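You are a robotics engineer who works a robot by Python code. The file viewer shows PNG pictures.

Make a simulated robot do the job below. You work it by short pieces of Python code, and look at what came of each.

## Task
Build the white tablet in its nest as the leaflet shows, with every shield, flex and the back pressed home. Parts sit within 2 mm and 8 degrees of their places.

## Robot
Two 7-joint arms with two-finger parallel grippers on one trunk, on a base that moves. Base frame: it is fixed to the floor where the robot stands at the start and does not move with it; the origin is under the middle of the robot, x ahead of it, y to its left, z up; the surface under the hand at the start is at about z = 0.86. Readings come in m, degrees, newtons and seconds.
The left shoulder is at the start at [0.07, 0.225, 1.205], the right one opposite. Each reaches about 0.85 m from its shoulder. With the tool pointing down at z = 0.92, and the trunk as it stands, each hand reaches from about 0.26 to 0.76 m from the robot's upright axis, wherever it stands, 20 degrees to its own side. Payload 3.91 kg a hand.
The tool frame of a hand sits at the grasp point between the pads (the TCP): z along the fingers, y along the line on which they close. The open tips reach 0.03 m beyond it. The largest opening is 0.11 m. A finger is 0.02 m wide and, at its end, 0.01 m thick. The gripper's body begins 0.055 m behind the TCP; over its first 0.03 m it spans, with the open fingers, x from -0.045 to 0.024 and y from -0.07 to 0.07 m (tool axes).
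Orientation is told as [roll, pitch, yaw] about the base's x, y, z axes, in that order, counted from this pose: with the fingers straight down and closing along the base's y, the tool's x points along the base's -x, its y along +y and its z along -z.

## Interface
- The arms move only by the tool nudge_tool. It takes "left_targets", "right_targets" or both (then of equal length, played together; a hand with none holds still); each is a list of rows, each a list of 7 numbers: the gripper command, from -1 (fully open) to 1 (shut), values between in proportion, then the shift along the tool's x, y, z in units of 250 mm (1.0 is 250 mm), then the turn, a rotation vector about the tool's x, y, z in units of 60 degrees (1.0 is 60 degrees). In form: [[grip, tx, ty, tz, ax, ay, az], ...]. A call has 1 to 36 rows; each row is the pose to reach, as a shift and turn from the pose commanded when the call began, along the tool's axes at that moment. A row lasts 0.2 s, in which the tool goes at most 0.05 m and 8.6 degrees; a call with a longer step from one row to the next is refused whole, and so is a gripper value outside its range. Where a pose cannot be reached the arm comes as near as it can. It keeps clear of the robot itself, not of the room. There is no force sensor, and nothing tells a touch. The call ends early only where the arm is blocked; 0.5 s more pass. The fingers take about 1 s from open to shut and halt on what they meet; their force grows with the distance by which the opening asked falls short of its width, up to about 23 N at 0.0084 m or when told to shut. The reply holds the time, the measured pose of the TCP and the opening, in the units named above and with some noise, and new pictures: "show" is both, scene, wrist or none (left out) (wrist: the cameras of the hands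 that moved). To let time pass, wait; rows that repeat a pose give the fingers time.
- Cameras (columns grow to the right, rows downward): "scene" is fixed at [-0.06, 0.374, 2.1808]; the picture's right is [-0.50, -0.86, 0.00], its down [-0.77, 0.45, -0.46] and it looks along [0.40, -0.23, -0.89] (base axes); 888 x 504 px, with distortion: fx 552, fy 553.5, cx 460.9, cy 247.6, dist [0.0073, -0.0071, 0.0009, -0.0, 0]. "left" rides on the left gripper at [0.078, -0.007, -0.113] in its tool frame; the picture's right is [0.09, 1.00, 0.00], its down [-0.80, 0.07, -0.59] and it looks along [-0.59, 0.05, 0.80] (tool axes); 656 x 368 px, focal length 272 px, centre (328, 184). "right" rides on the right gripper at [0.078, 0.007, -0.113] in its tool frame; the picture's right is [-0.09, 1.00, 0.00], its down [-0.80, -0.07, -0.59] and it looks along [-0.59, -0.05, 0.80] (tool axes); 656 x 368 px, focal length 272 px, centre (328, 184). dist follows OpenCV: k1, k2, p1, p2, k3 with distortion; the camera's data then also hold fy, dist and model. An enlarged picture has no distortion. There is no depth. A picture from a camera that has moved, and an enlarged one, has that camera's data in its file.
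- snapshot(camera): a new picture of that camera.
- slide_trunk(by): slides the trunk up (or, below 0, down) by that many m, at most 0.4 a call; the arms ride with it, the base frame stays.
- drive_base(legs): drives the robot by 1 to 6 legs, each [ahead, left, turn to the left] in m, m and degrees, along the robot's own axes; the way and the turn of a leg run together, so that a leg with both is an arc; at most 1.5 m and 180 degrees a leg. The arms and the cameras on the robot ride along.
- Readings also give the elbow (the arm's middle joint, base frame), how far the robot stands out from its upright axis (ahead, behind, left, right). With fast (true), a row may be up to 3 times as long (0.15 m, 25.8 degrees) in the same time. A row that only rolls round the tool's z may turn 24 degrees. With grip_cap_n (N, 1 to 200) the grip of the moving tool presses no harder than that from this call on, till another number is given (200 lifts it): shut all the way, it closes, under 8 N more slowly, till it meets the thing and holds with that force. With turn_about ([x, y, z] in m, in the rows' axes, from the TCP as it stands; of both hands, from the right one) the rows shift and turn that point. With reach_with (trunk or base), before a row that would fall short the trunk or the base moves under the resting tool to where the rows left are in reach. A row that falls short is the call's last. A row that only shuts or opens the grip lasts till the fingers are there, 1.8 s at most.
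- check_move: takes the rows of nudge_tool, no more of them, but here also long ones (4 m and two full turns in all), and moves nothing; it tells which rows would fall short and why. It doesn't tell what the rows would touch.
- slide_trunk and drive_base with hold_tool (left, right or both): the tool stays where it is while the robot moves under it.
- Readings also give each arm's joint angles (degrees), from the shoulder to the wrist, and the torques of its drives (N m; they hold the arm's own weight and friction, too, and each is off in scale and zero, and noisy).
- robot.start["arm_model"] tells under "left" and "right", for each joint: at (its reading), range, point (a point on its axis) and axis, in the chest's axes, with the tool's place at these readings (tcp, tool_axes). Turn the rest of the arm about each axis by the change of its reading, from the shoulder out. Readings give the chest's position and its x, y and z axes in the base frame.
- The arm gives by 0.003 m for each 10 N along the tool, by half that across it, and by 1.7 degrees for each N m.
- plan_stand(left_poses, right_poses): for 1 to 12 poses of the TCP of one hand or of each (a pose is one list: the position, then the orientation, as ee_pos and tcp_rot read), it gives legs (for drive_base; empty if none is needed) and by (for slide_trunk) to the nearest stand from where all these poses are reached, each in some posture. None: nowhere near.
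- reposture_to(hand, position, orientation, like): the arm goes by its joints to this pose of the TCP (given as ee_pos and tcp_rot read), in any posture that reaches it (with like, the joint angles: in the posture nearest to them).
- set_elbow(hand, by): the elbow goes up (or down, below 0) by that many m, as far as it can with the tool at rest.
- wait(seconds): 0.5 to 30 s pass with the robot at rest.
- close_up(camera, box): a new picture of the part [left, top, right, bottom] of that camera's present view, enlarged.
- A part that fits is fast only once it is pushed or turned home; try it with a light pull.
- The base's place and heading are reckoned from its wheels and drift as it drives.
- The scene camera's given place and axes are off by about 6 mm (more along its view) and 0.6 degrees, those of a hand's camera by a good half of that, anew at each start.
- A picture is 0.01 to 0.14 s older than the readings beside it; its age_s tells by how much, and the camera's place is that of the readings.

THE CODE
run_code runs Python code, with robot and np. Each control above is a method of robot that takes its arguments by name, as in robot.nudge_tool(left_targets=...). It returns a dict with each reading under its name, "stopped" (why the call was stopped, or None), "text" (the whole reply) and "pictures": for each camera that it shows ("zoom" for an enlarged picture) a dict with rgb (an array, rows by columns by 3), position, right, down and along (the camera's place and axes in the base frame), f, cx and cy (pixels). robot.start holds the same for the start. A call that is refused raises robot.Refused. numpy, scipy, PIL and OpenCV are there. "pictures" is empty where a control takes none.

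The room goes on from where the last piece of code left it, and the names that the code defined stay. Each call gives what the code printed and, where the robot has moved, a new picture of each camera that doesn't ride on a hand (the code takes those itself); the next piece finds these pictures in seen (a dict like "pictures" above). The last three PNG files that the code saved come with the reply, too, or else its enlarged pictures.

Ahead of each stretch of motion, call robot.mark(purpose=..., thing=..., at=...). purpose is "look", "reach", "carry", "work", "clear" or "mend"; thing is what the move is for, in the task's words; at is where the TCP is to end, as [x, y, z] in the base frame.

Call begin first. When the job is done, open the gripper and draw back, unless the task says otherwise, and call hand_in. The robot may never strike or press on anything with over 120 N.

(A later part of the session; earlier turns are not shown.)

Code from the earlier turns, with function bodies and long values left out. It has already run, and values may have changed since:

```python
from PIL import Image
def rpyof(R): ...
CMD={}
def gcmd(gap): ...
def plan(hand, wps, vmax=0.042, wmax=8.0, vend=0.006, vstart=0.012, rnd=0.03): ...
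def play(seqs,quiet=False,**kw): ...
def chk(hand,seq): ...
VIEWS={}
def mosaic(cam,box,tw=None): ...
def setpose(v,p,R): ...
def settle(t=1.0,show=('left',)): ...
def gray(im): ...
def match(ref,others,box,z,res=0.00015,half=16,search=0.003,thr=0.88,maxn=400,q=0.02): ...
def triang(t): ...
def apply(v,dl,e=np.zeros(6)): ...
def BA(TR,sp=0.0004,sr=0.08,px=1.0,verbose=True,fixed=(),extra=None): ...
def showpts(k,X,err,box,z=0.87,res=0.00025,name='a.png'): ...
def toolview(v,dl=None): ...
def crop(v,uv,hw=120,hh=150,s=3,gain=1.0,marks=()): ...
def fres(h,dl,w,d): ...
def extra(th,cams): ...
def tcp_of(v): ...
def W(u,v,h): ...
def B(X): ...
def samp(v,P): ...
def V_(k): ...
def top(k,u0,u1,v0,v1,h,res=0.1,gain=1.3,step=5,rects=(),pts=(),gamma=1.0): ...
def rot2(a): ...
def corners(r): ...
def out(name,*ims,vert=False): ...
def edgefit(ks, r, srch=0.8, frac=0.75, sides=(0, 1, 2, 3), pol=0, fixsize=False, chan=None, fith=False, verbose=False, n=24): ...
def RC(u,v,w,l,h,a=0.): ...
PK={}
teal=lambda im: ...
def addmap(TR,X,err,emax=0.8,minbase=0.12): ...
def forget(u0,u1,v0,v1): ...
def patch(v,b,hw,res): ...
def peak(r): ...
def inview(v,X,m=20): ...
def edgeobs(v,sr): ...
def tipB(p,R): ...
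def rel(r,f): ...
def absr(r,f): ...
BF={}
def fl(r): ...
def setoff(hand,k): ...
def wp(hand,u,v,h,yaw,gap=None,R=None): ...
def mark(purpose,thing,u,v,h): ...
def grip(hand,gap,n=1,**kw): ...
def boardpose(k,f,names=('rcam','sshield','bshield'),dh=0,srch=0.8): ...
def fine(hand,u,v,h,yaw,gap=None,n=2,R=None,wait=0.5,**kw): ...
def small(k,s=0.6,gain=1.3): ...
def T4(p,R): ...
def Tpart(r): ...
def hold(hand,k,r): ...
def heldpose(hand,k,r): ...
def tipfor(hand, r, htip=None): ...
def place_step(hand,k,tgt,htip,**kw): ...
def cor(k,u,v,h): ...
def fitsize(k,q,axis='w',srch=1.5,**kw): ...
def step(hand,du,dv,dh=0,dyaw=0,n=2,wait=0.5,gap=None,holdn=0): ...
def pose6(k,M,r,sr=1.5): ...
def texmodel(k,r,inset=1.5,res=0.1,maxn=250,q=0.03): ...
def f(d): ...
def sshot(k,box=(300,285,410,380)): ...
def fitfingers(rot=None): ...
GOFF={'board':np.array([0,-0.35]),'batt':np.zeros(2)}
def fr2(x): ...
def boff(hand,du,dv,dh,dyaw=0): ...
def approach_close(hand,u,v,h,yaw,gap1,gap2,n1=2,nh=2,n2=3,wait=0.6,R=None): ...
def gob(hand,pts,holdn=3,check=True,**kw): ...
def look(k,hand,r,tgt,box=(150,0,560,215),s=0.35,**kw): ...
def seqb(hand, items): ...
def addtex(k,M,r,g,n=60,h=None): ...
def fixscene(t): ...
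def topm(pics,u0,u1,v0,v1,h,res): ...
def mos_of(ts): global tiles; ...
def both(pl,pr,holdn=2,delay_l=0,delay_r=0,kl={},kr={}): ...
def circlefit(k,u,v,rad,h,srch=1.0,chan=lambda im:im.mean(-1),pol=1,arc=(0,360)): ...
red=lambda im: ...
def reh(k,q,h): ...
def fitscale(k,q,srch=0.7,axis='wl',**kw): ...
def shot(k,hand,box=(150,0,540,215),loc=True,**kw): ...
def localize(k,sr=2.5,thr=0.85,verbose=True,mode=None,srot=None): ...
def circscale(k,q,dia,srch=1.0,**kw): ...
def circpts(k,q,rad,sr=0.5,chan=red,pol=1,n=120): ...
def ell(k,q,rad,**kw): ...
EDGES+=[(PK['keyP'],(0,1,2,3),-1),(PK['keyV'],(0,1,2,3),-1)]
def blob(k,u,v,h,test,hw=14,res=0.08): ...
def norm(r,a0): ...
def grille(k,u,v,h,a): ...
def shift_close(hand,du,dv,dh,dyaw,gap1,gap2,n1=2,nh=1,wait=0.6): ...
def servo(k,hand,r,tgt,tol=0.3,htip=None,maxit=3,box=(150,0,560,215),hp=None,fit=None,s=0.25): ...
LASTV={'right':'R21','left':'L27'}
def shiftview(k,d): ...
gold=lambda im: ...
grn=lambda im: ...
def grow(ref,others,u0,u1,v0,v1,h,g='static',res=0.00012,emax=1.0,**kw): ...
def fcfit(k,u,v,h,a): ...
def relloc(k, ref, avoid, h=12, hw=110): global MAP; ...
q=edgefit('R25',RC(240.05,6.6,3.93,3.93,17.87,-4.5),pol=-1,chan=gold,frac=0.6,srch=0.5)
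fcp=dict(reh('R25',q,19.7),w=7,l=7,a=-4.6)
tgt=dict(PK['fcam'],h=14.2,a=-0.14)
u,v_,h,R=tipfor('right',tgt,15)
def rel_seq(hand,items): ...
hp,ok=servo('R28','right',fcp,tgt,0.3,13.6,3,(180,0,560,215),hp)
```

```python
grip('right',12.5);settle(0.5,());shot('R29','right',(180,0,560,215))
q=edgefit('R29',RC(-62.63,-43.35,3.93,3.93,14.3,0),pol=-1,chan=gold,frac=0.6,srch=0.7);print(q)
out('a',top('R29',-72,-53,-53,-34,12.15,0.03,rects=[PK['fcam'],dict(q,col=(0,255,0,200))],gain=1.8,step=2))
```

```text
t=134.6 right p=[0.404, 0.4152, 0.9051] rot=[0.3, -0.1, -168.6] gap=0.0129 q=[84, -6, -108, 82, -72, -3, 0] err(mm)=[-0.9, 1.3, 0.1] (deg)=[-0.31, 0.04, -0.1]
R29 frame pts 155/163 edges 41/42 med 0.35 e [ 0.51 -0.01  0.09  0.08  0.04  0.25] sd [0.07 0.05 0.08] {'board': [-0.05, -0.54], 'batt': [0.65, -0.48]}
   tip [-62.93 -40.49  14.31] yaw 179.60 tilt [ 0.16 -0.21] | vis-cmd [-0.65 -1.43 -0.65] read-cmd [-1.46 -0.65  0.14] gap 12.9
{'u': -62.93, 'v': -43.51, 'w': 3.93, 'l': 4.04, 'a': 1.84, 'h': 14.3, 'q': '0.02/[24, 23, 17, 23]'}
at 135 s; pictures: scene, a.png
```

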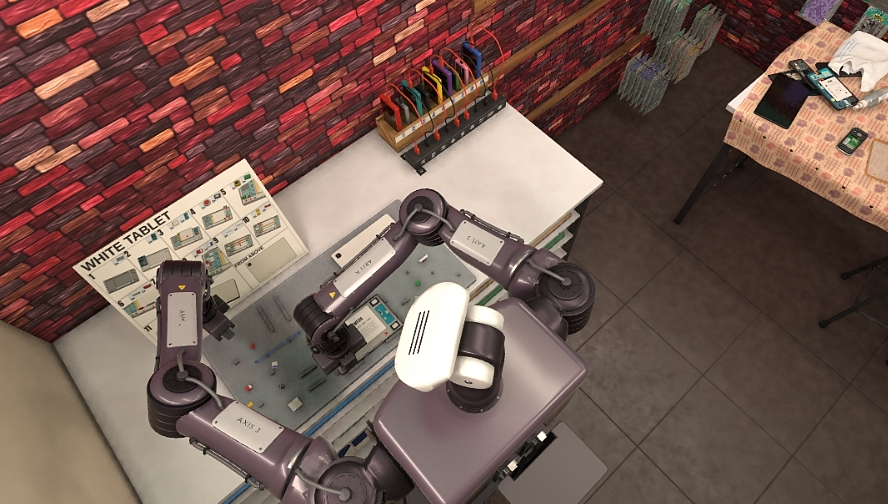

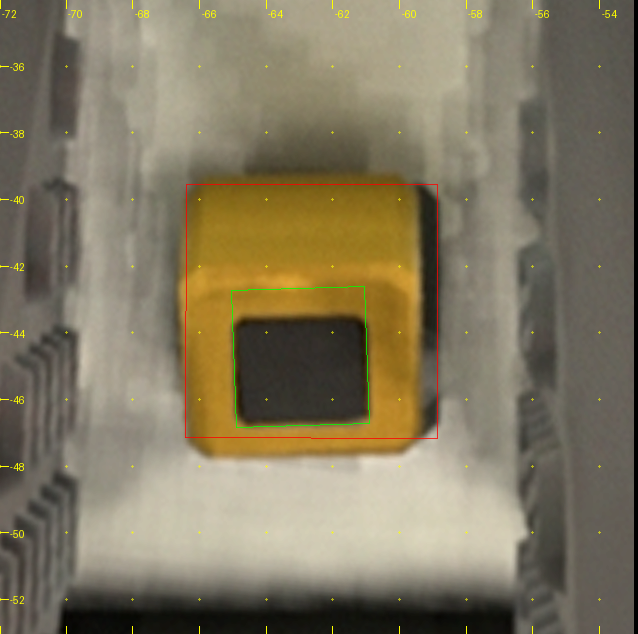

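```python
boff('right',-0.5,-1.6,-0.7,0);Rk=CMD['right']['R']
mark('mend','gold camera',-62.4,-41,15)
play({'right':seqb('right',[(-62.9,-39.3,18.8,Rk,12,2),(-62.9,-39.0,18.3,Rk,1,2),(-62.9,-39.0,16.8,Rk,1,1),(-62.9,-39.0,15.5,Rk,1,2),(-62.2,-40.8,14.9,Rk,1,4),(-62.2,-40.8,14.9,Rk,1,1),(-62.4,-40.3,22,Rk,8,2),(-62.4,-40.3,25,Rk,17,1)])})
settle(0.6,());shot('R30','right',(180,0,560,215))
q=edgefit('R30',RC(-62.63,-43.35,3.93,3.93,14.3,0),pol=-1,chan=gold,frac=0.6,srch=0.6);print(q)
out('a',top('R30',-72,-53,-53,-34,12.15,0.035,rects=[PK['fcam'],dict(q,col=(0,255,0,200))],gain=1.8,step=2))
```

```text
t=139.7 right p=[0.4026, 0.4136, 0.9146] rot=[0.2, 0.0, -168.6] gap=0.0169 q=[85, -6, -107, 84, -73, -3, 1] err(mm)=[-2.7, 0.1, -1.1] (deg)=[-0.2, -0.04, -0.1]
R30 frame pts 156/163 edges 44/44 med 0.33 e [-0.98 -0.59  0.88  0.04  0.04  0.26] sd [0.08 0.05 0.08] {'board': [-0.05, -0.56], 'batt': [0.65, -0.48]}
   tip [-62.88 -41.18  24.9 ] yaw 179.57 tilt [ 0.09 -0.06] | vis-cmd [-1.03 -2.45 -0.8 ] read-cmd [-0.18 -2.8  -0.8 ] gap 16.9
{'u': -62.84, 'v': -43.54, 'w': 3.92, 'l': 4.11, 'a': 2.14, 'h': 14.3, 'q': '0.01/[24, 23, 24, 23]'}
at 140 s; pictures: scene, a.png
```

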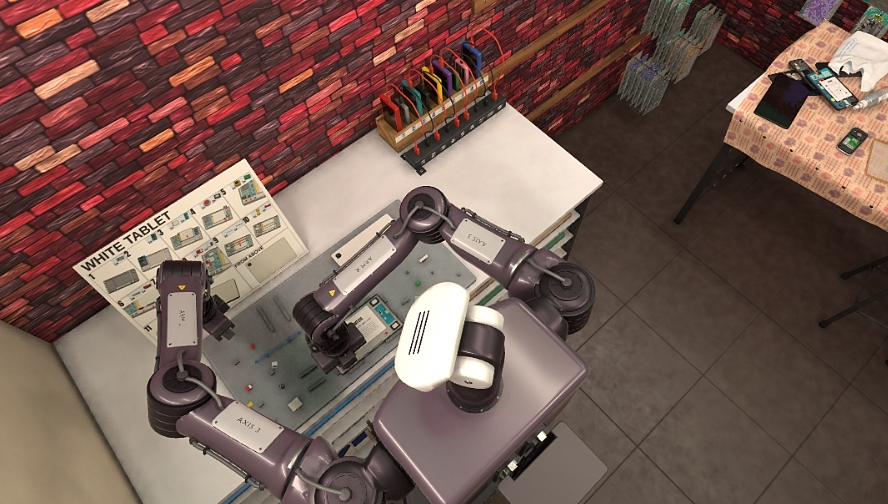

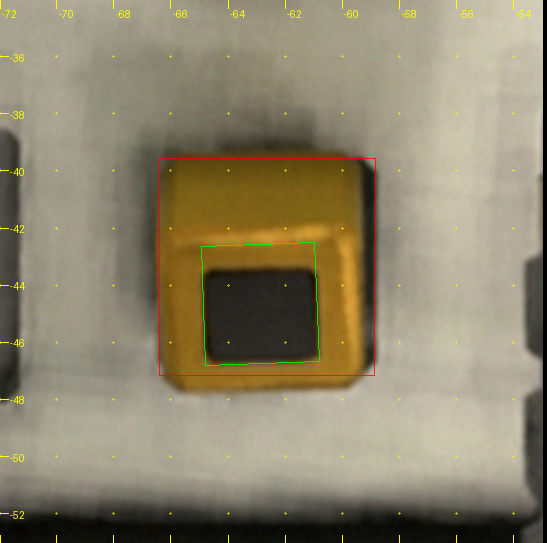

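```python
boff('right',-0.7,-1.9,-0.8,0)
mark('mend','gold camera',-62.7,-41,14)
play({'right':seqb('right',[(-62.8,-40.2,17.5,Rk,13,2),(-62.8,-40.2,14.2,Rk,11,2)])});settle(0.5,())
shot('R31','right',(180,0,560,215));out('a',small('R31',0.3,1))
```

```text
t=141.3 right p=[0.4034, 0.4128, 0.905] rot=[0.1, 0.1, -168.5] gap=0.0100 q=[84, -6, -108, 83, -72, -4, 0] err(mm)=[-2.2, -1.0, 0.0] (deg)=[-0.08, -0.12, -0.0]
R31 frame pts 153/162 edges 39/42 med 0.35 e [-0.78  0.46  0.8   0.06  0.05  0.14] sd [0.07 0.05 0.08] {'board': [-0.05, -0.57], 'batt': [0.68, -0.5]}
   tip [-62.51 -39.58  14.95] yaw 179.61 tilt [ 0.11 -0.03] | vis-cmd [-0.47 -1.26 -0.05] read-cmd [ 0.05 -2.08  0.2 ] gap 13.8
at 142 s; pictures: scene, a.png
```

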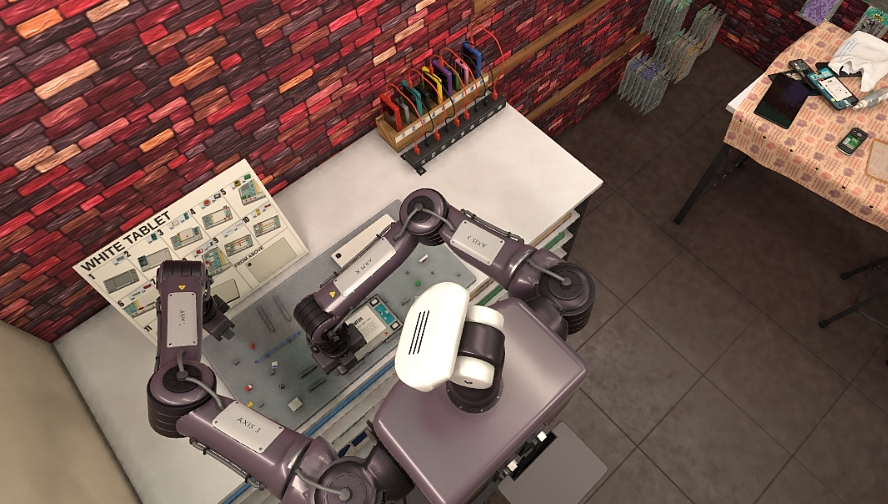

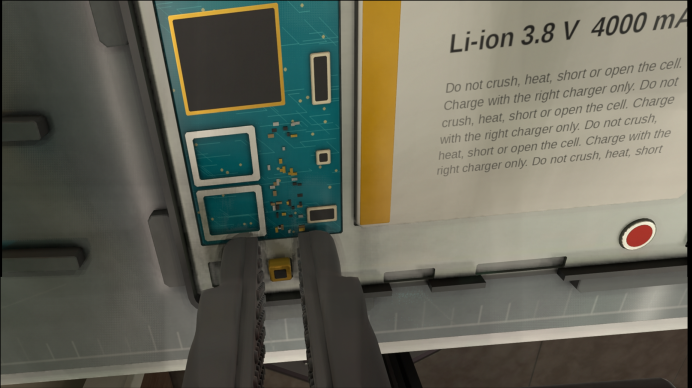

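```python
step('right',-0.2,0,-1.05,0,n=1,gap=5.0,wait=0.7)
shot('R32','right',(180,0,560,215))
def fcview(k): out('a',top(k,-72,-53,-53,-34,12.15,0.035,rects=[PK['fcam']],gain=1.8,step=2))
fcview('R32')
```

```text
t=142.4 right p=[0.4042, 0.4149, 0.9057] rot=[0.2, 0.0, -168.5] gap=0.0041 q=[84, -6, -108, 82, -72, -3, 0] err(mm)=[-1.4, 0.9, 1.7] (deg)=[-0.2, -0.04, 0.0]
extra time 0.4
R32 frame pts 159/167 edges 40/40 med 0.33 e [-1.32 -0.35 -0.34  0.09  0.05  0.17] sd [0.07 0.05 0.08] {'board': [-0.05, -0.56], 'batt': [0.67, -0.5]}
   tip [-62.58 -39.37  15.89] yaw 179.64 tilt [ 0.21 -0.16] | vis-cmd [-0.39 -0.99  1.94] read-cmd [-1.19 -1.16  1.75] gap 4.1
at 144 s; pictures: scene, a.png
```

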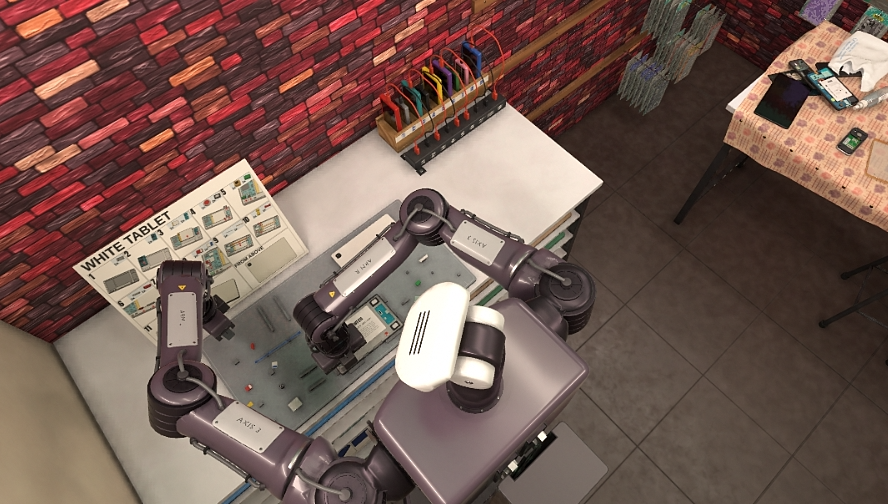

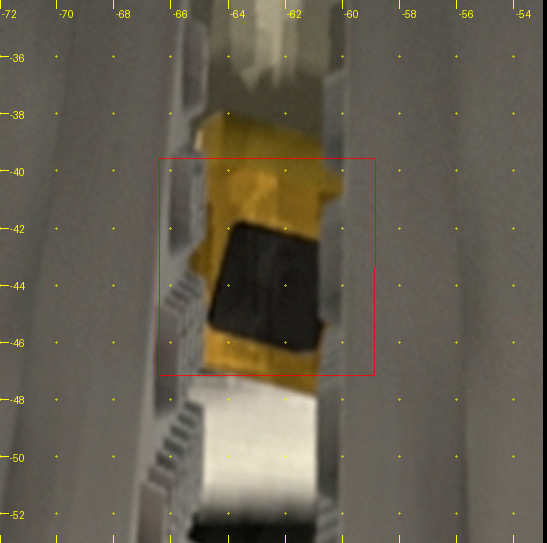

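```python
play({'right':rel_seq('right',[(0,0,4.5,None),(0,0.5,5,16)])});settle(0.8,())
shot('R33','right',(180,0,560,215))
q=norm(blob('R33',-62.4,-42.3,15.8,lambda im:im.mean(-1)<48,hw=5,res=0.04),0);print(q)
q=edgefit('R33',dict(q,w=3.93,l=3.93),pol=-1,chan=gold,frac=0.6,srch=0.5);print(q)
fcview('R33')
```

```text
t=145.2 right p=[0.4052, 0.4154, 0.9086] rot=[0.0, 0.2, -168.5] gap=0.0162 q=[85, -6, -108, 83, -72, -4, 0] err(mm)=[-0.9, 1.3, -0.4] (deg)=[0.04, -0.2, 0.0]
R33 frame pts 159/167 edges 40/40 med 0.31 e [-0.33  0.24  0.2   0.04  0.05  0.14] sd [0.07 0.05 0.08] {'board': [-0.05, -0.57], 'batt': [0.66, -0.5]}
   tip [-63.29 -38.43  18.64] yaw 179.64 tilt [-0.15  0.15] | vis-cmd [-0.91 -0.71 -0.31] read-cmd [-1.49 -0.68 -0.45] gap 16.2
{'u': -62.56, 'v': -42.69, 'w': 4.11, 'l': 3.23, 'a': -10.41, 'h': 15.8}
{'u': -62.58, 'v': -42.71, 'w': 3.9, 'l': 3.11, 'a': -10.94, 'h': 15.8, 'q': '0.02/[24, 24, 24, 24]'}
at 146 s; pictures: scene, a.png
```

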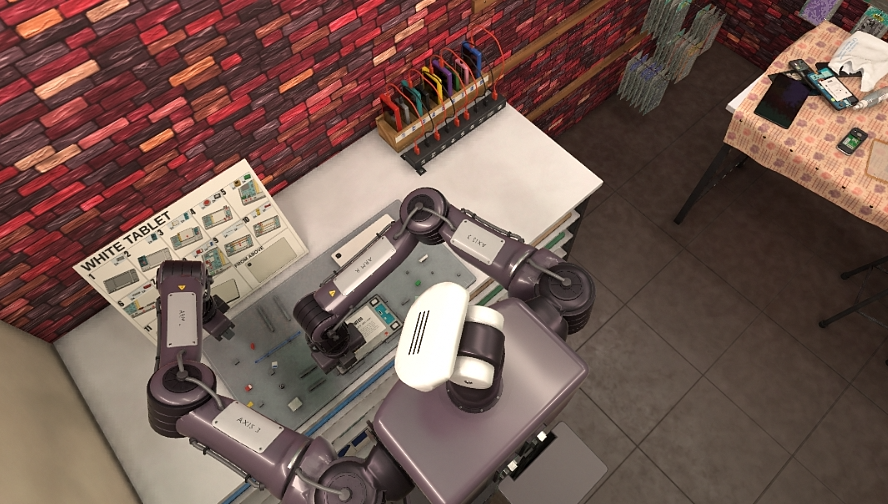

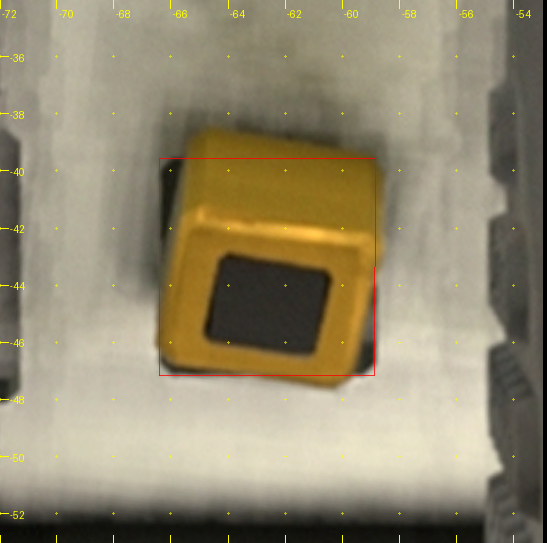

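```python
boff('right',-0.8,-0.9,-0.2,0.1)
play({'right':seqb('right',[(-61.9,-38.8,16.5,170,14,2),(-61.9,-38.8,13.8,170,14,1)])});settle(0.6,())
shot('R34','right',(180,0,560,215));out('a',top('R34',-80,-45,-56,-24,12.15,0.05,rects=[PK['fcam']],gain=1.8,step=2))
```

```text
t=147.4 right p=[0.4062, 0.4139, 0.9038] rot=[0.1, 0.0, -177.8] gap=0.0142 q=[83, -6, -108, 81, -72, -5, 8] err(mm)=[-0.0, 1.0, -0.2] (deg)=[-0.1, -0.0, 0.3]
R34 frame pts 115/124 edges 37/38 med 0.40 e [-0.57  0.19 -0.2   0.09  0.03  0.16] sd [0.07 0.05 0.08] {'board': [-0.07, -0.52], 'batt': [0.63, -0.51]}
   tip [-61.57 -38.21  13.52] yaw 170.37 tilt [0.08 0.02] | vis-cmd [-0.51 -0.31 -0.48] read-cmd [-0.98  0.28  0.1 ] gap 14.2
at 148 s; pictures: scene, a.png
```

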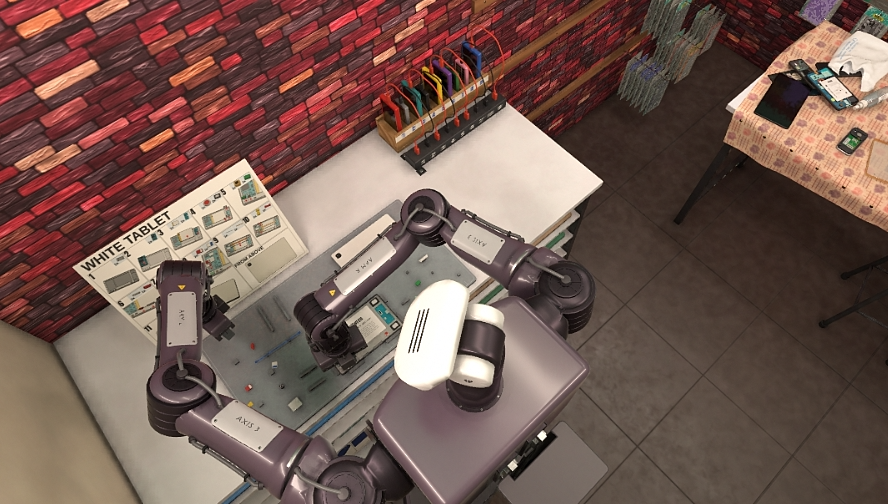

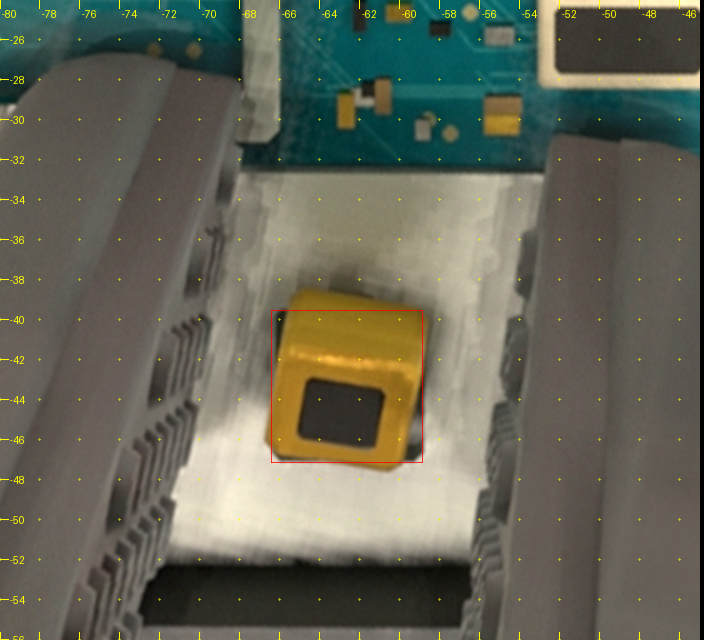

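```python
step('right',-0.1,0,0.02,0,n=1,gap=4.6,wait=0.7)
shot('R35','right',(180,0,560,215));out('a',top('R35',-72,-53,-53,-34,12.15,0.03,rects=[PK['fcam']],gain=1.8,step=2))
```

```text
t=148.8 right p=[0.4058, 0.4144, 0.9043] rot=[0.2, -0.1, -177.8] gap=0.0066 q=[83, -6, -108, 81, -72, -5, 8] err(mm)=[-0.4, 1.4, 0.3] (deg)=[-0.2, 0.09, 0.3]
extra time 0.6
R35 frame pts 115/124 edges 36/40 med 0.42 e [-0.27 -0.47 -0.47  0.1   0.02  0.21] sd [0.07 0.05 0.08] {'board': [-0.12, -0.48], 'batt': [0.57, -0.47]}
   tip [-62.13 -38.47  13.8 ] yaw 170.39 tilt [ 0.26 -0.17] | vis-cmd [-1.05 -0.46 -0.22] read-cmd [-1.35 -0.02  0.38] gap 6.6
at 150 s; pictures: scene, a.png
```

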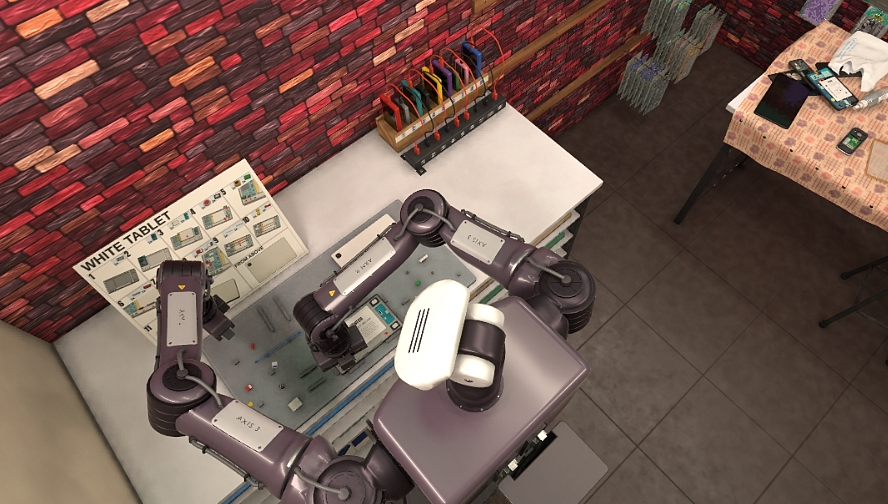

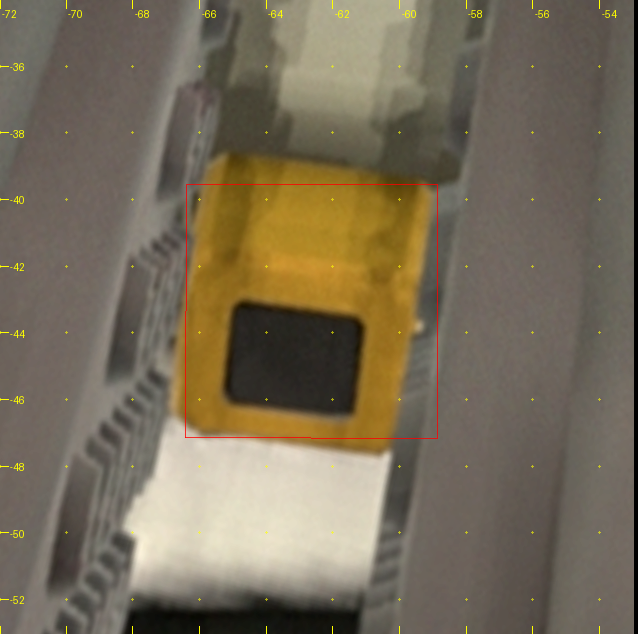

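```python
q=edgefit('R35',RC(-63.15,-44.75,3.95,3.05,12.15,-9.6),pol=-1,chan=gold,frac=0.6,srch=0.4);print(q)
fcp=dict(reh('R35',q,15.5),w=7,l=7,a=-9.6);print(fcp);hold('right','R35',fcp)
tgt=dict(PK['fcam'],v=-44.65,h=16.0,a=-0.14)
place_step('right','R35',tgt,14.3,n=2)
LASTV['right']='R36';hp=look('R36','right',fcp,tgt,s=0.25,box=(180,0,560,215))
hp,ok=servo('R37','right',fcp,tgt,0.27,14.2,2,(180,0,560,215),hp)
out('a',top(LASTV['right'],-72,-53,-53,-34,12.15,0.03,rects=[PK['fcam']],gain=1.8,step=2))
```

```text
{'u': -63.2, 'v': -44.83, 'w': 4.0, 'l': 3.17, 'a': -7.77, 'h': 12.15, 'q': '0.01/[24, 24, 24, 24]'}
{'u': np.float64(-62.83), 'v': np.float64(-42.92), 'w': 7, 'l': 7, 'a': -9.6, 'h': 15.5, 'q': '0.01/[24, 24, 24, 24]'}
in tool [-4.51  0.06 28.31]
t=150.6 right p=[0.4035, 0.4121, 0.9034] rot=[0.0, 0.2, -168.4] gap=0.0066 q=[84, -6, -109, 82, -71, -4, 0] err(mm)=[-0.9, -1.1, -1.1] (deg)=[0.06, -0.15, 0.24]
t=151.3 right p=[0.4033, 0.4119, 0.9033] rot=[0.0, 0.2, -168.5] gap=0.0066 q=[84, -6, -109, 82, -71, -4, 0] err(mm)=[-1.1, -1.3, -1.2] (deg)=[0.06, -0.15, 0.14]
R36 frame pts 157/164 edges 39/40 med 0.32 e [ 0.71 -0.16  1.1   0.07  0.04 -0.05] sd [0.07 0.05 0.08] {'board': [-0.1, -0.57], 'batt': [0.62, -0.49]}
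   tip [-62.43 -40.39  14.36] yaw 179.42 tilt [-0.08  0.08] | vis-cmd [-0.63 -0.83 -0.16] read-cmd [ 1.01 -1.37 -1.22] gap 6.6
   part (-62.41, -44.90) h 16.04  ERR du 0.22 dv -0.25 da -0.43 tilt [0.34, -0.24]
at 151 s; pictures: scene, a.png
```

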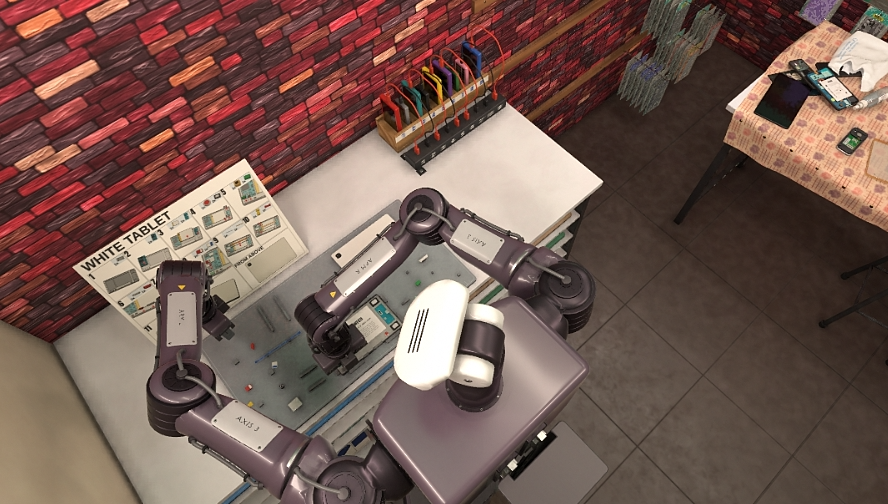

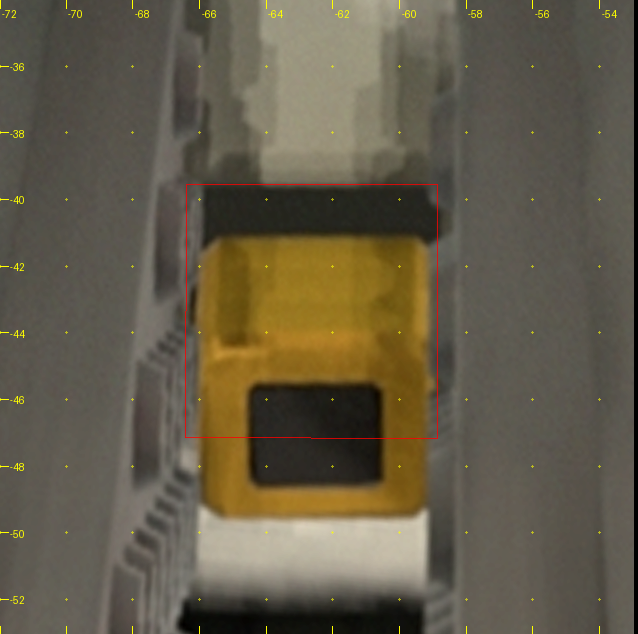

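```python
import inspect
print(PK);print(BF);print(GOFF, CMD['right'], B(CMD['right']['p']))
mark('clear','front camera',-62.4,-40.4,14.4)
grip('right',12.5);settle(0.5,('right',));shot('R37','right',(180,0,560,215));fcview('R37')
```

```text
{'board': {'u': -64.48, 'v': 9.68, 'w': 44.54, 'l': 84.63, 'a': -0.16, 'h': 12.15, 'q': '0.03/[66, 72, 72, 72]'}, 'batt': {'u': 9.42, 'v': 9.49, 'w': 96.55, 'l': 80.63, 'a': -0.15, 'h': 12.2, 'q': '0.02/[64, 29, 52, 72]'}, 'green': {'u': -78.6, 'v': -43.32, 'w': 14.56, 'l': 9.59, 'a': -0.14, 'h': 12.11, 'q': '0.02/[63, 72, 72, 72]'}, 'fcam': {'u': -62.63, 'v': -43.35, 'w': 7.54, 'l': 7.6, 'a': -0.1, 'h': 12.16, 'q': '0.02/[64, 67, 72, 70]'}, 'sock': {'u': -49.08, 'v': -41.89, 'w': 8.51, 'l': 4.37, 'a': -0.2, 'h': 12.57, 'q': '0.03/[40, 58, 69, 64]'}, 'spkF': {'u': 77.36, 'v': 43.3, 'w': 22.6, 'l': 16.6, 'a': -0.14, 'h': 12.15}, 'sub': {'u': 77.3, 'v': 1.3, 'w': 22.6, 'l': 56.6, 'a': -0.14, 'h': 12.15}, 'spkN': {'u': 77.2, 'v': -40.7, 'w': 22.6, 'l': 16.6, 'a': -0.14, 'h': 12.15}, 'motor': {'u': 49.28, 'v': -42.66, 'w': 10.6, 'l': 10.6, 'a': 0, 'h': 12.15}, 'keyP': {'u': -20.62, 'v': -50.27, 'w': 16.6, 'l': 4.1, 'a': -0.15, 'h': 12.15}, 'keyV': {'u': 15.35, 'v': -50.36, 'w': 28.6, 'l': 4.1, 'a': -0.15, 'h': 12.15}}
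{'rcam': {'u': -14, 'v': 33, 'w': 9.94, 'l': 9.94, 'a': 0, 'h': 15.63, 'q': '0.01/[72, 72, 72, 72]'}, 'sshield': {'u': 2, 'v': 31, 'w': 16.94, 'l': 13.95, 'a': 0, 'h': 15.63, 'q': '0.01/[72, 72, 69, 72]'}, 'bshield': {'u': -6, 'v': 8, 'w': 26.93, 'l': 22.95, 'a': 0, 'h': 15.68, 'q': '0.02/[72, 71, 72, 72]'}, 'slot1': {'u': -11, 'v': -15, 'w': 15.59, 'l': 11.57, 'a': 0, 'h': 16.79, 'q': '0.01/[72, 72, 72, 72]'}, 'slot2': {'u': -11, 'v': -32, 'w': 15.57, 'l': 12.56, 'a': 0, 'h': 16.82, 'q': '0.01/[72, 72, 72, 72]'}, 'cRed': {'u': 17, 'v': 24, 'w': 5.02, 'l': 9.0, 'a': 0, 'h': 16.37, 'q': '0.03/[72, 72, 72, 72]'}, 'cOr': {'u': 17, 'v': 2, 'w': 4.99, 'l': 11.95, 'a': 0, 'h': 16.45, 'q': '0.03/[70, 70, 66, 67]'}, 'cCoax': {'u': 17, 'v': -18, 'w': 3.98, 'l': 3.97, 'a': 0, 'h': 16.27, 'q': '0.04/[57, 72, 63, 53]'}, 'cYel': {'u': 16, 'v': -35, 'w': 9.04, 'l': 5.05, 'a': 0, 'h': 16.5, 'q': '0.04/[58, 69, 48, 48]'}}
{'board': array([-0.1, -0.5]), 'batt': array([ 0.65, -0.5 ])} {'p': array([0.40442846, 0.41317536, 0.90452108]), 'R': array([[ 9.80409117e-01,  1.96970377e-01,  7.95712954e-04],
       [ 1.96970733e-01, -9.80409289e-01, -3.95958853e-04],
       [ 7.02132206e-04,  5.44933833e-04, -9.99999605e-01]]), 'g': np.float64(0.9163636363636364)} [-61.75752887 -39.59671248  44.52107542]
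t=152.0 right p=[0.4022, 0.4128, 0.9055] rot=[0.1, 0.1, -168.5] gap=0.0129 q=[84, -6, -109, 82, -71, -4, 0] err(mm)=[-2.2, -0.4, 1.0] (deg)=[-0.06, -0.07, 0.14]
t=152.7 right p=[0.4025, 0.4129, 0.9055] rot=[0.1, 0.1, -168.5] gap=0.0129 q=[84, -6, -109, 82, -71, -4, 0] err(mm)=[-1.9, -0.3, 1.0] (deg)=[-0.06, -0.07, 0.14]
R37 frame pts 159/167 edges 41/44 med 0.31 e [ 0.71 -0.15  1.07  0.06  0.04 -0.06] sd [0.07 0.05 0.08] {'board': [-0.1, -0.56], 'batt': [0.62, -0.49]}
   tip [-61.94 -40.71  14.6 ] yaw 179.42 tilt [-0.02  0.02] | vis-cmd [-0.17 -1.12  0.08] read-cmd [-0.13 -1.94  0.98] gap 12.9
at 153 s; pictures: scene, a.png
```

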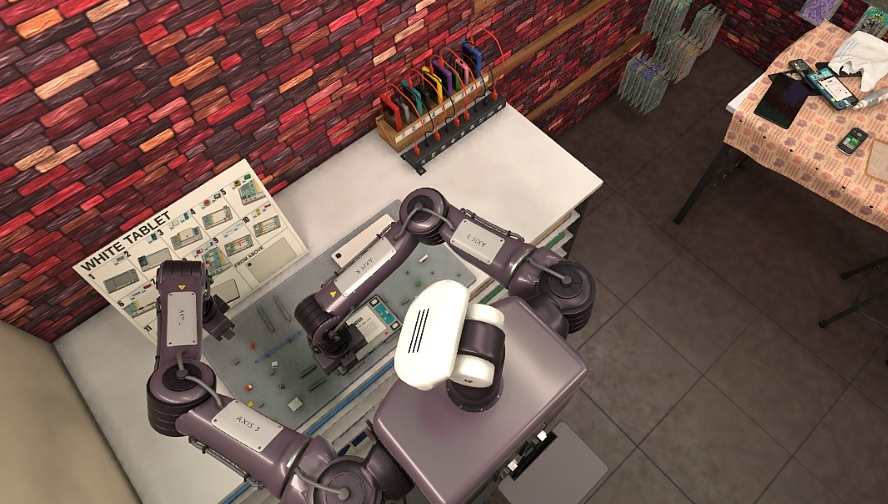

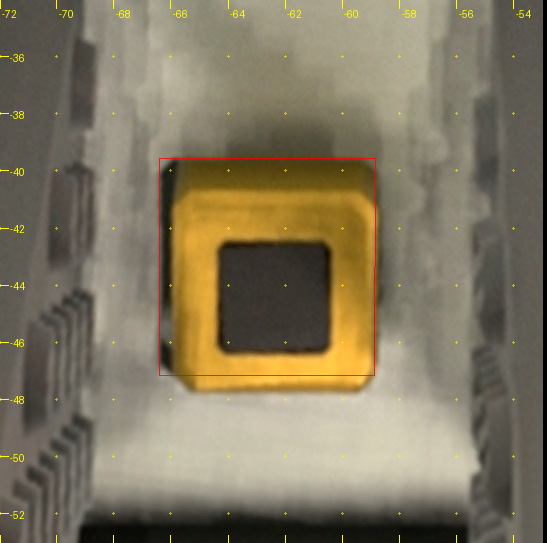

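```python
q=edgefit('R37',RC(-62.4,-43.4,3.93,3.93,14.3),srch=0.8);print(q)
print([k for k in VIEWS])
out('a',top('R37',-95,-40,-60,-25,12.15,0.08,rects=[PK['fcam'],PK['green']],gain=1.5))
```

```text
{'u': -62.34, 'v': -43.24, 'w': 3.94, 'l': 3.94, 'a': -0.1, 'h': 14.3, 'q': '0.01/[24, 24, 24, 24]'}
['L1', 'S1', 'L1f', 'R1', 'R1f', 'L2', 'L3', 'L4', 'L5', 'L6', 'L7', 'L8', 'L9', 'L10', 'L11', 'L12', 'L13', 'L14', 'L15', 'L16', 'L17', 'L18', 'L19', 'L20', 'R2', 'L21', 'S2', 'R3', 'R4', 'R5', 'R6', 'R7', 'R8', 'S0', 'L22', 'R9', 'L23', 'L24', 'L25', 'L26', 'R10', 'L27', 'R11', 'R12', 'R13', 'R14', 'R15', 'R16', 'R17', 'R18', 'R19', 'R20', 'R21', 'R22a', 'R23', 'R24', 'R25', 'R26', 'R27', 'R28a', 'R29', 'R30', 'R31', 'R32', 'R33', 'R34', 'R35', 'R36', 'R37']
at 153 s; pictures: a.png
```

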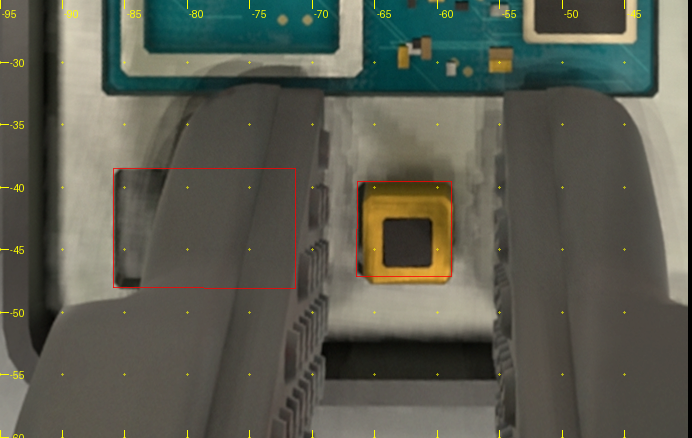

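View leaf.png

```text
The path leaf.png is not an absolute path, it should start with `/`. Maybe you meant /leaf.png?
```

```python
import os;print(os.getcwd(),os.listdir('.')[:40])
L=np.array(Image.open('leaf.png').convert('RGB'));print(L.shape)
out('a',L)
```

```text
/workdir/runs/start0 ['now.json', '.link', 'leaf.png', '.new', 'a.png', '.mark', 'c.png', '.shown', 'printed.txt', 'pics', 'b.png']
(1500, 2400, 3)
at 153 s; pictures: none, as the robot has not moved
```

View /workdir/runs/start0/leaf.png

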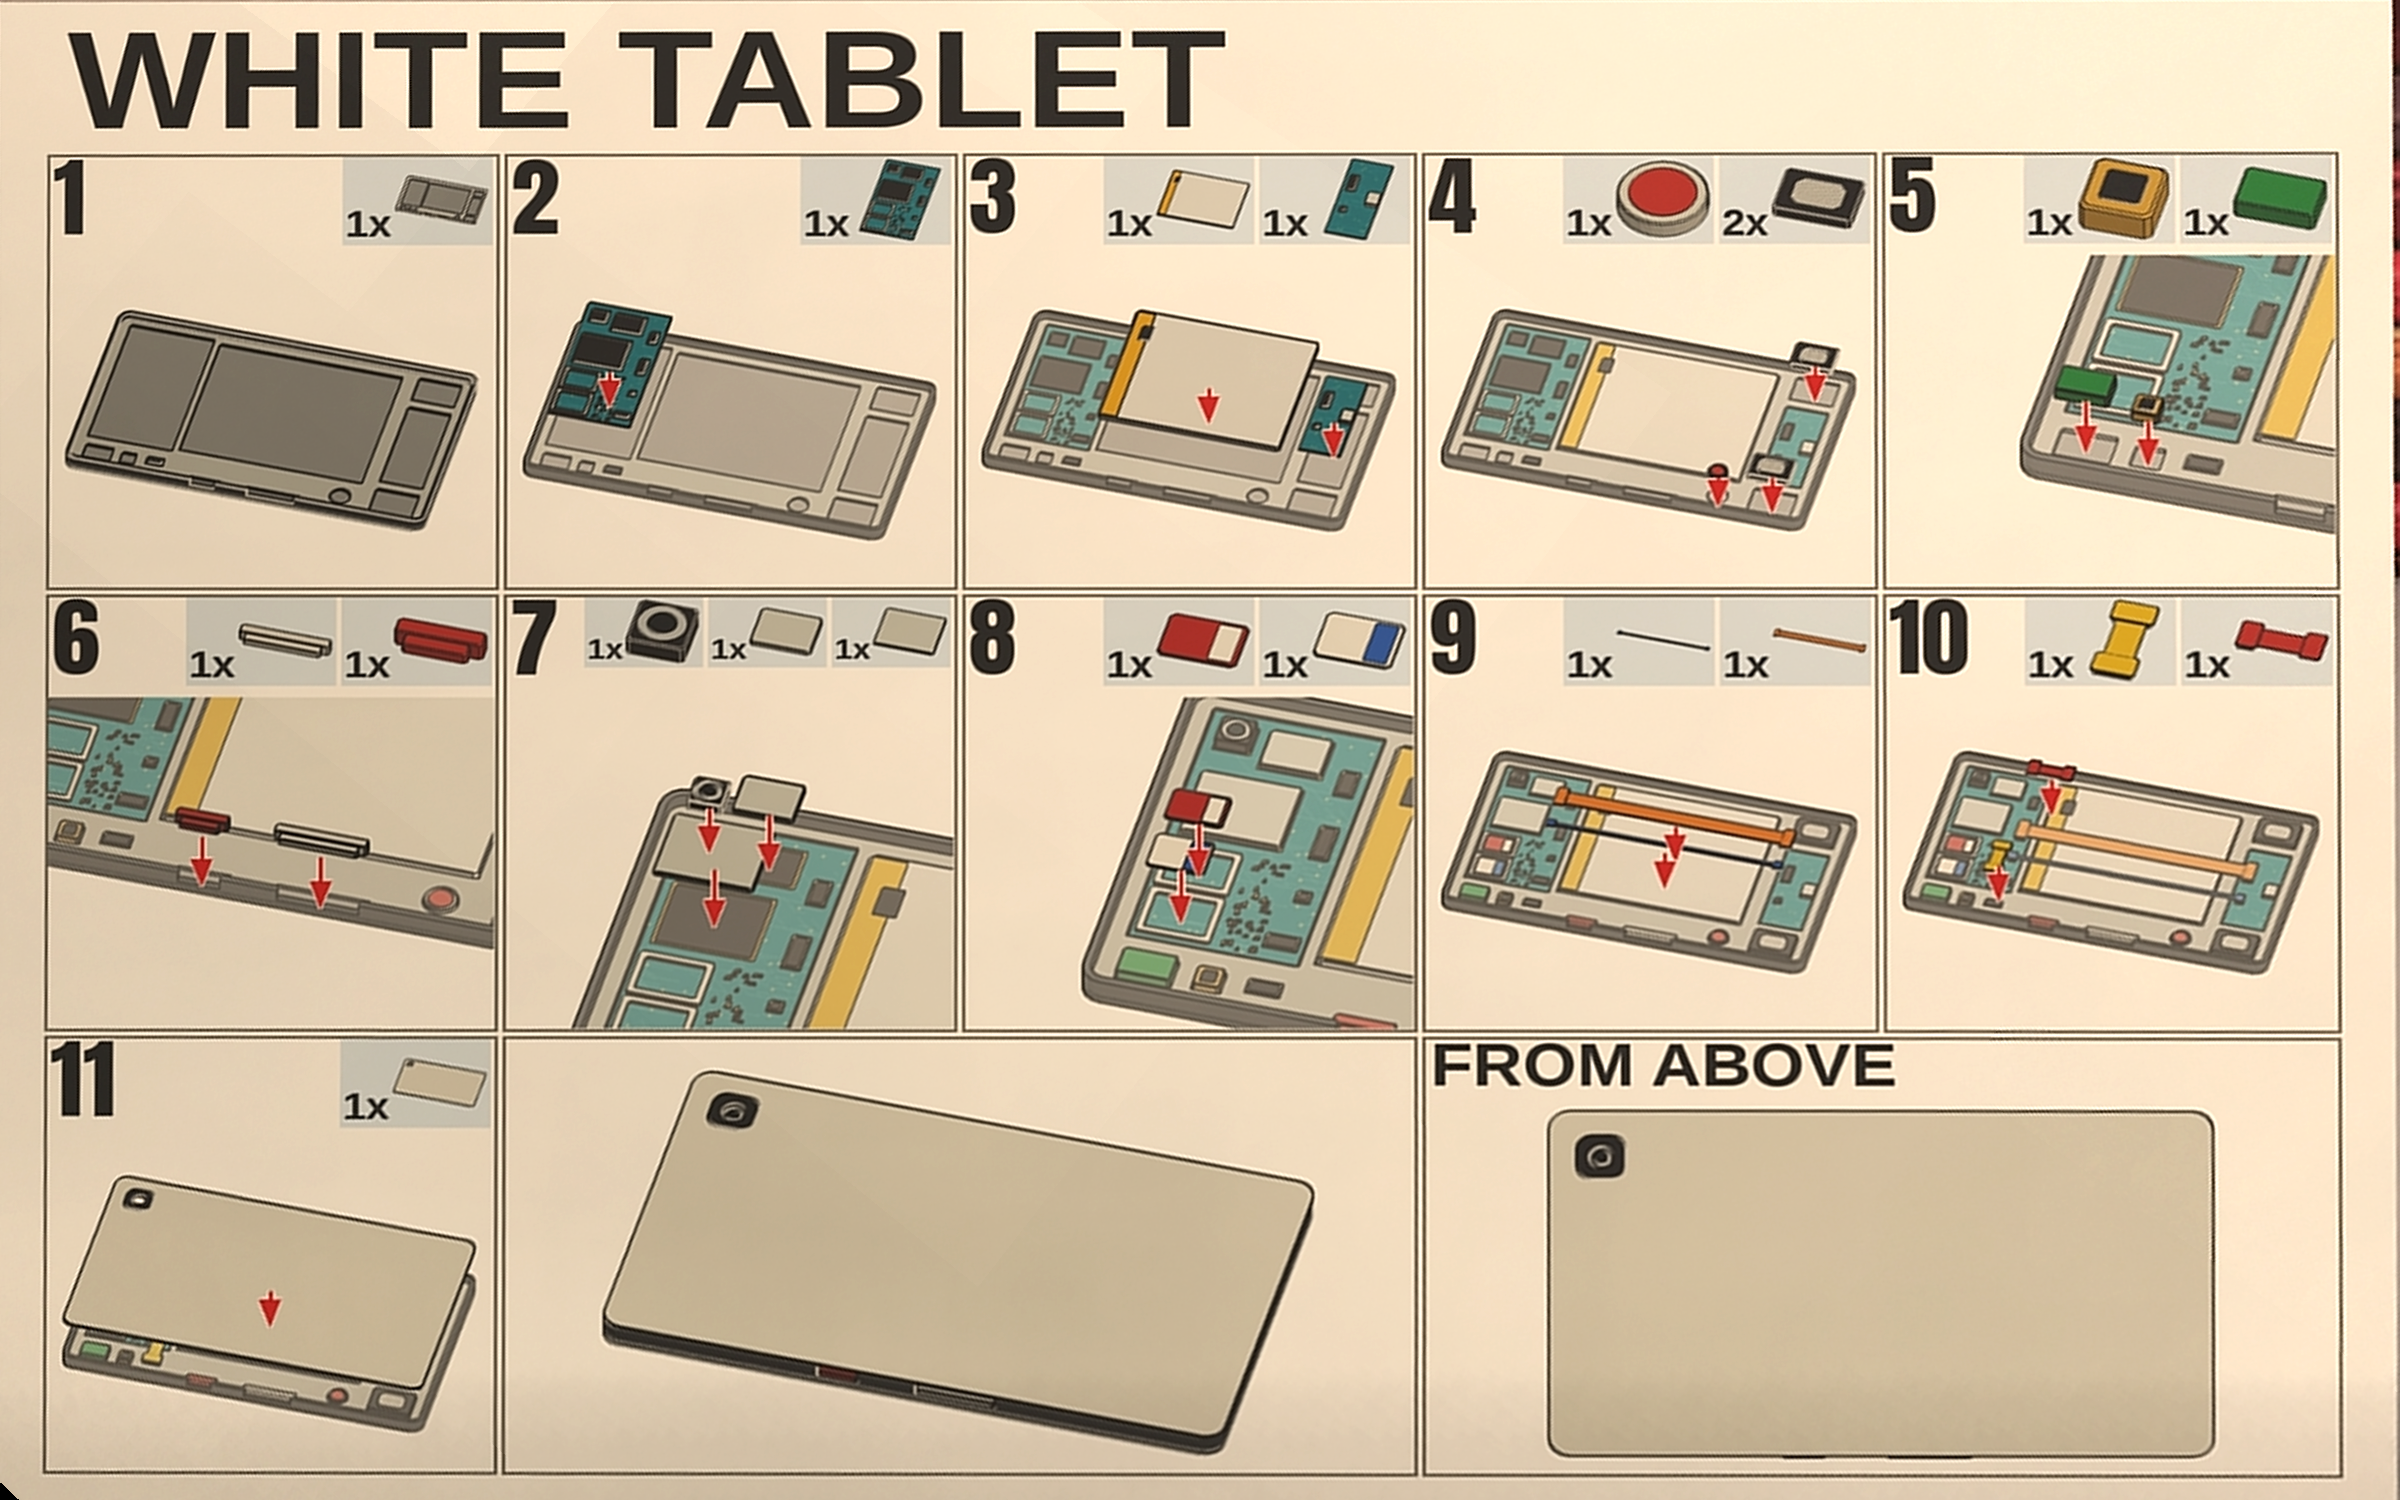

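```python
def sees(u,v,h=15):
    o=[]
    for k,vw in VIEWS.items():
        try:
            if inview(vw,W(u,v,h)): o.append((k,int(np.linalg.norm(vw['position']-W(u,v,h))*1000),(B(vw['position'])-[u,v,h]).round(0).tolist()))
        except Exception as e: pass
    return sorted(o,key=lambda x:x[1])
print(sees(191.9,7.8));print(sees(247,51.2))
ks=[x[0] for x in sees(191.9,7.8)][:3]
out('a',*[top(k,177,207,-7,23,18,0.07,rects=[RC(191.9,7.8,14,9,18,4.9)],gain=1.3) for k in ks])
```

```text
[('R17', 152, [52.0, 24.0, 141.0]), ('R24', 169, [56.0, 76.0, 141.0]), ('R25', 169, [57.0, 77.0, 140.0]), ('R2', 296, [-154.0, -11.0, 254.0]), ('S1', 1419, [-293.0, -512.0, 1291.0]), ('S0', 1419, [-293.0, -512.0, 1291.0])]
[('R25', 143, [2.0, 33.0, 140.0]), ('R24', 144, [1.0, 33.0, 141.0]), ('R2', 332, [-209.0, -54.0, 254.0]), ('R1', 424, [-40.0, -69.0, 417.0]), ('S1', 1447, [-349.0, -555.0, 1291.0]), ('S0', 1447, [-349.0, -555.0, 1291.0])]
at 153 s; pictures: a.png
```

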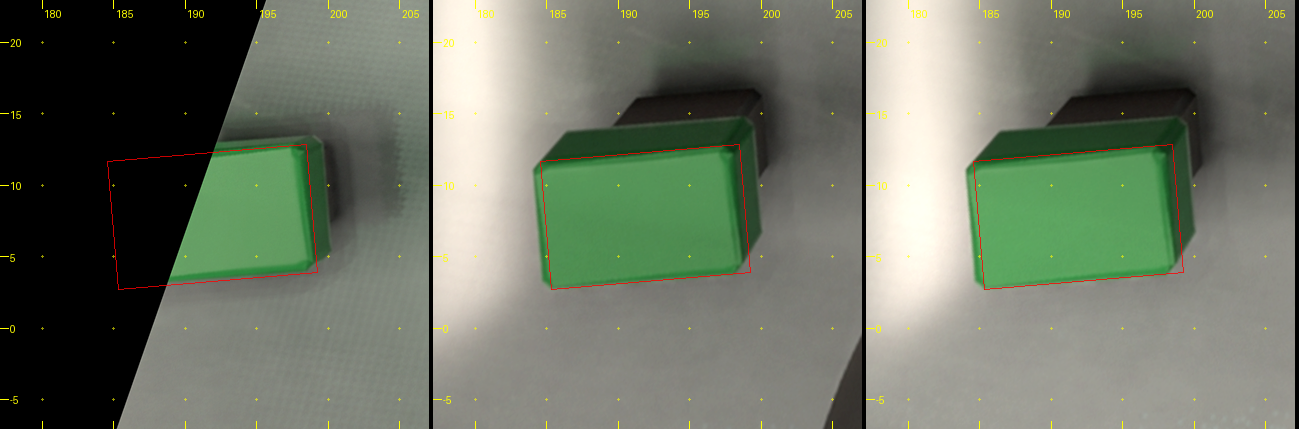

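```python
mark('reach','green block',191.7,7.6,16.7)
boff('right',-0.17,-1.12,0.08,-0.5)
p0=wp('right',-61.94,-40.71,26,179.42,12.9)
boff('right',-0.8,-0.5,0,0)
pts=[(-61.9,-40.7,48,180,16),(191.7,7.6,48,184.9,22),(191.7,7.6,16.8,184.9,22)]
seq=plan('right',[p0]+[wp('right',*p) for p in pts],vend=0.003)
print(len(seq),chk('right',seq))
play({'right':seq+[seq[-1]]*2});settle(0.5,())
shot('R38','right',(150,0,560,215),mode='static')
out('a',small('R38',0.35,1),top('R38',177,207,-7,23,18.3,0.07,rects=[RC(191.7,7.6,14,9,18.3,4.9)],gain=1.3))
```

```text
11 every row is in reach
t=156.0 right p=[0.5034, 0.1742, 0.907] rot=[-0.1, 0.1, -163.1] gap=0.0216 q=[95, 36, -121, 106, -62, -4, -27] err(mm)=[-0.5, -0.2, 0.2] (deg)=[0.12, -0.07, 0.0]
R38 static pts 0/0 edges 0/0 med -1.00 e [0. 0. 0. 0. 0. 0.] sd [1. 1. 1.] {}
   tip [192.86   7.95  15.05] yaw -175.16 tilt [-0.21 -0.09] | vis-cmd [ 0.47 -0.1  -1.75] read-cmd [ 0.07 -0.57  0.2 ] gap 21.6
at 157 s; pictures: scene, a.png
```

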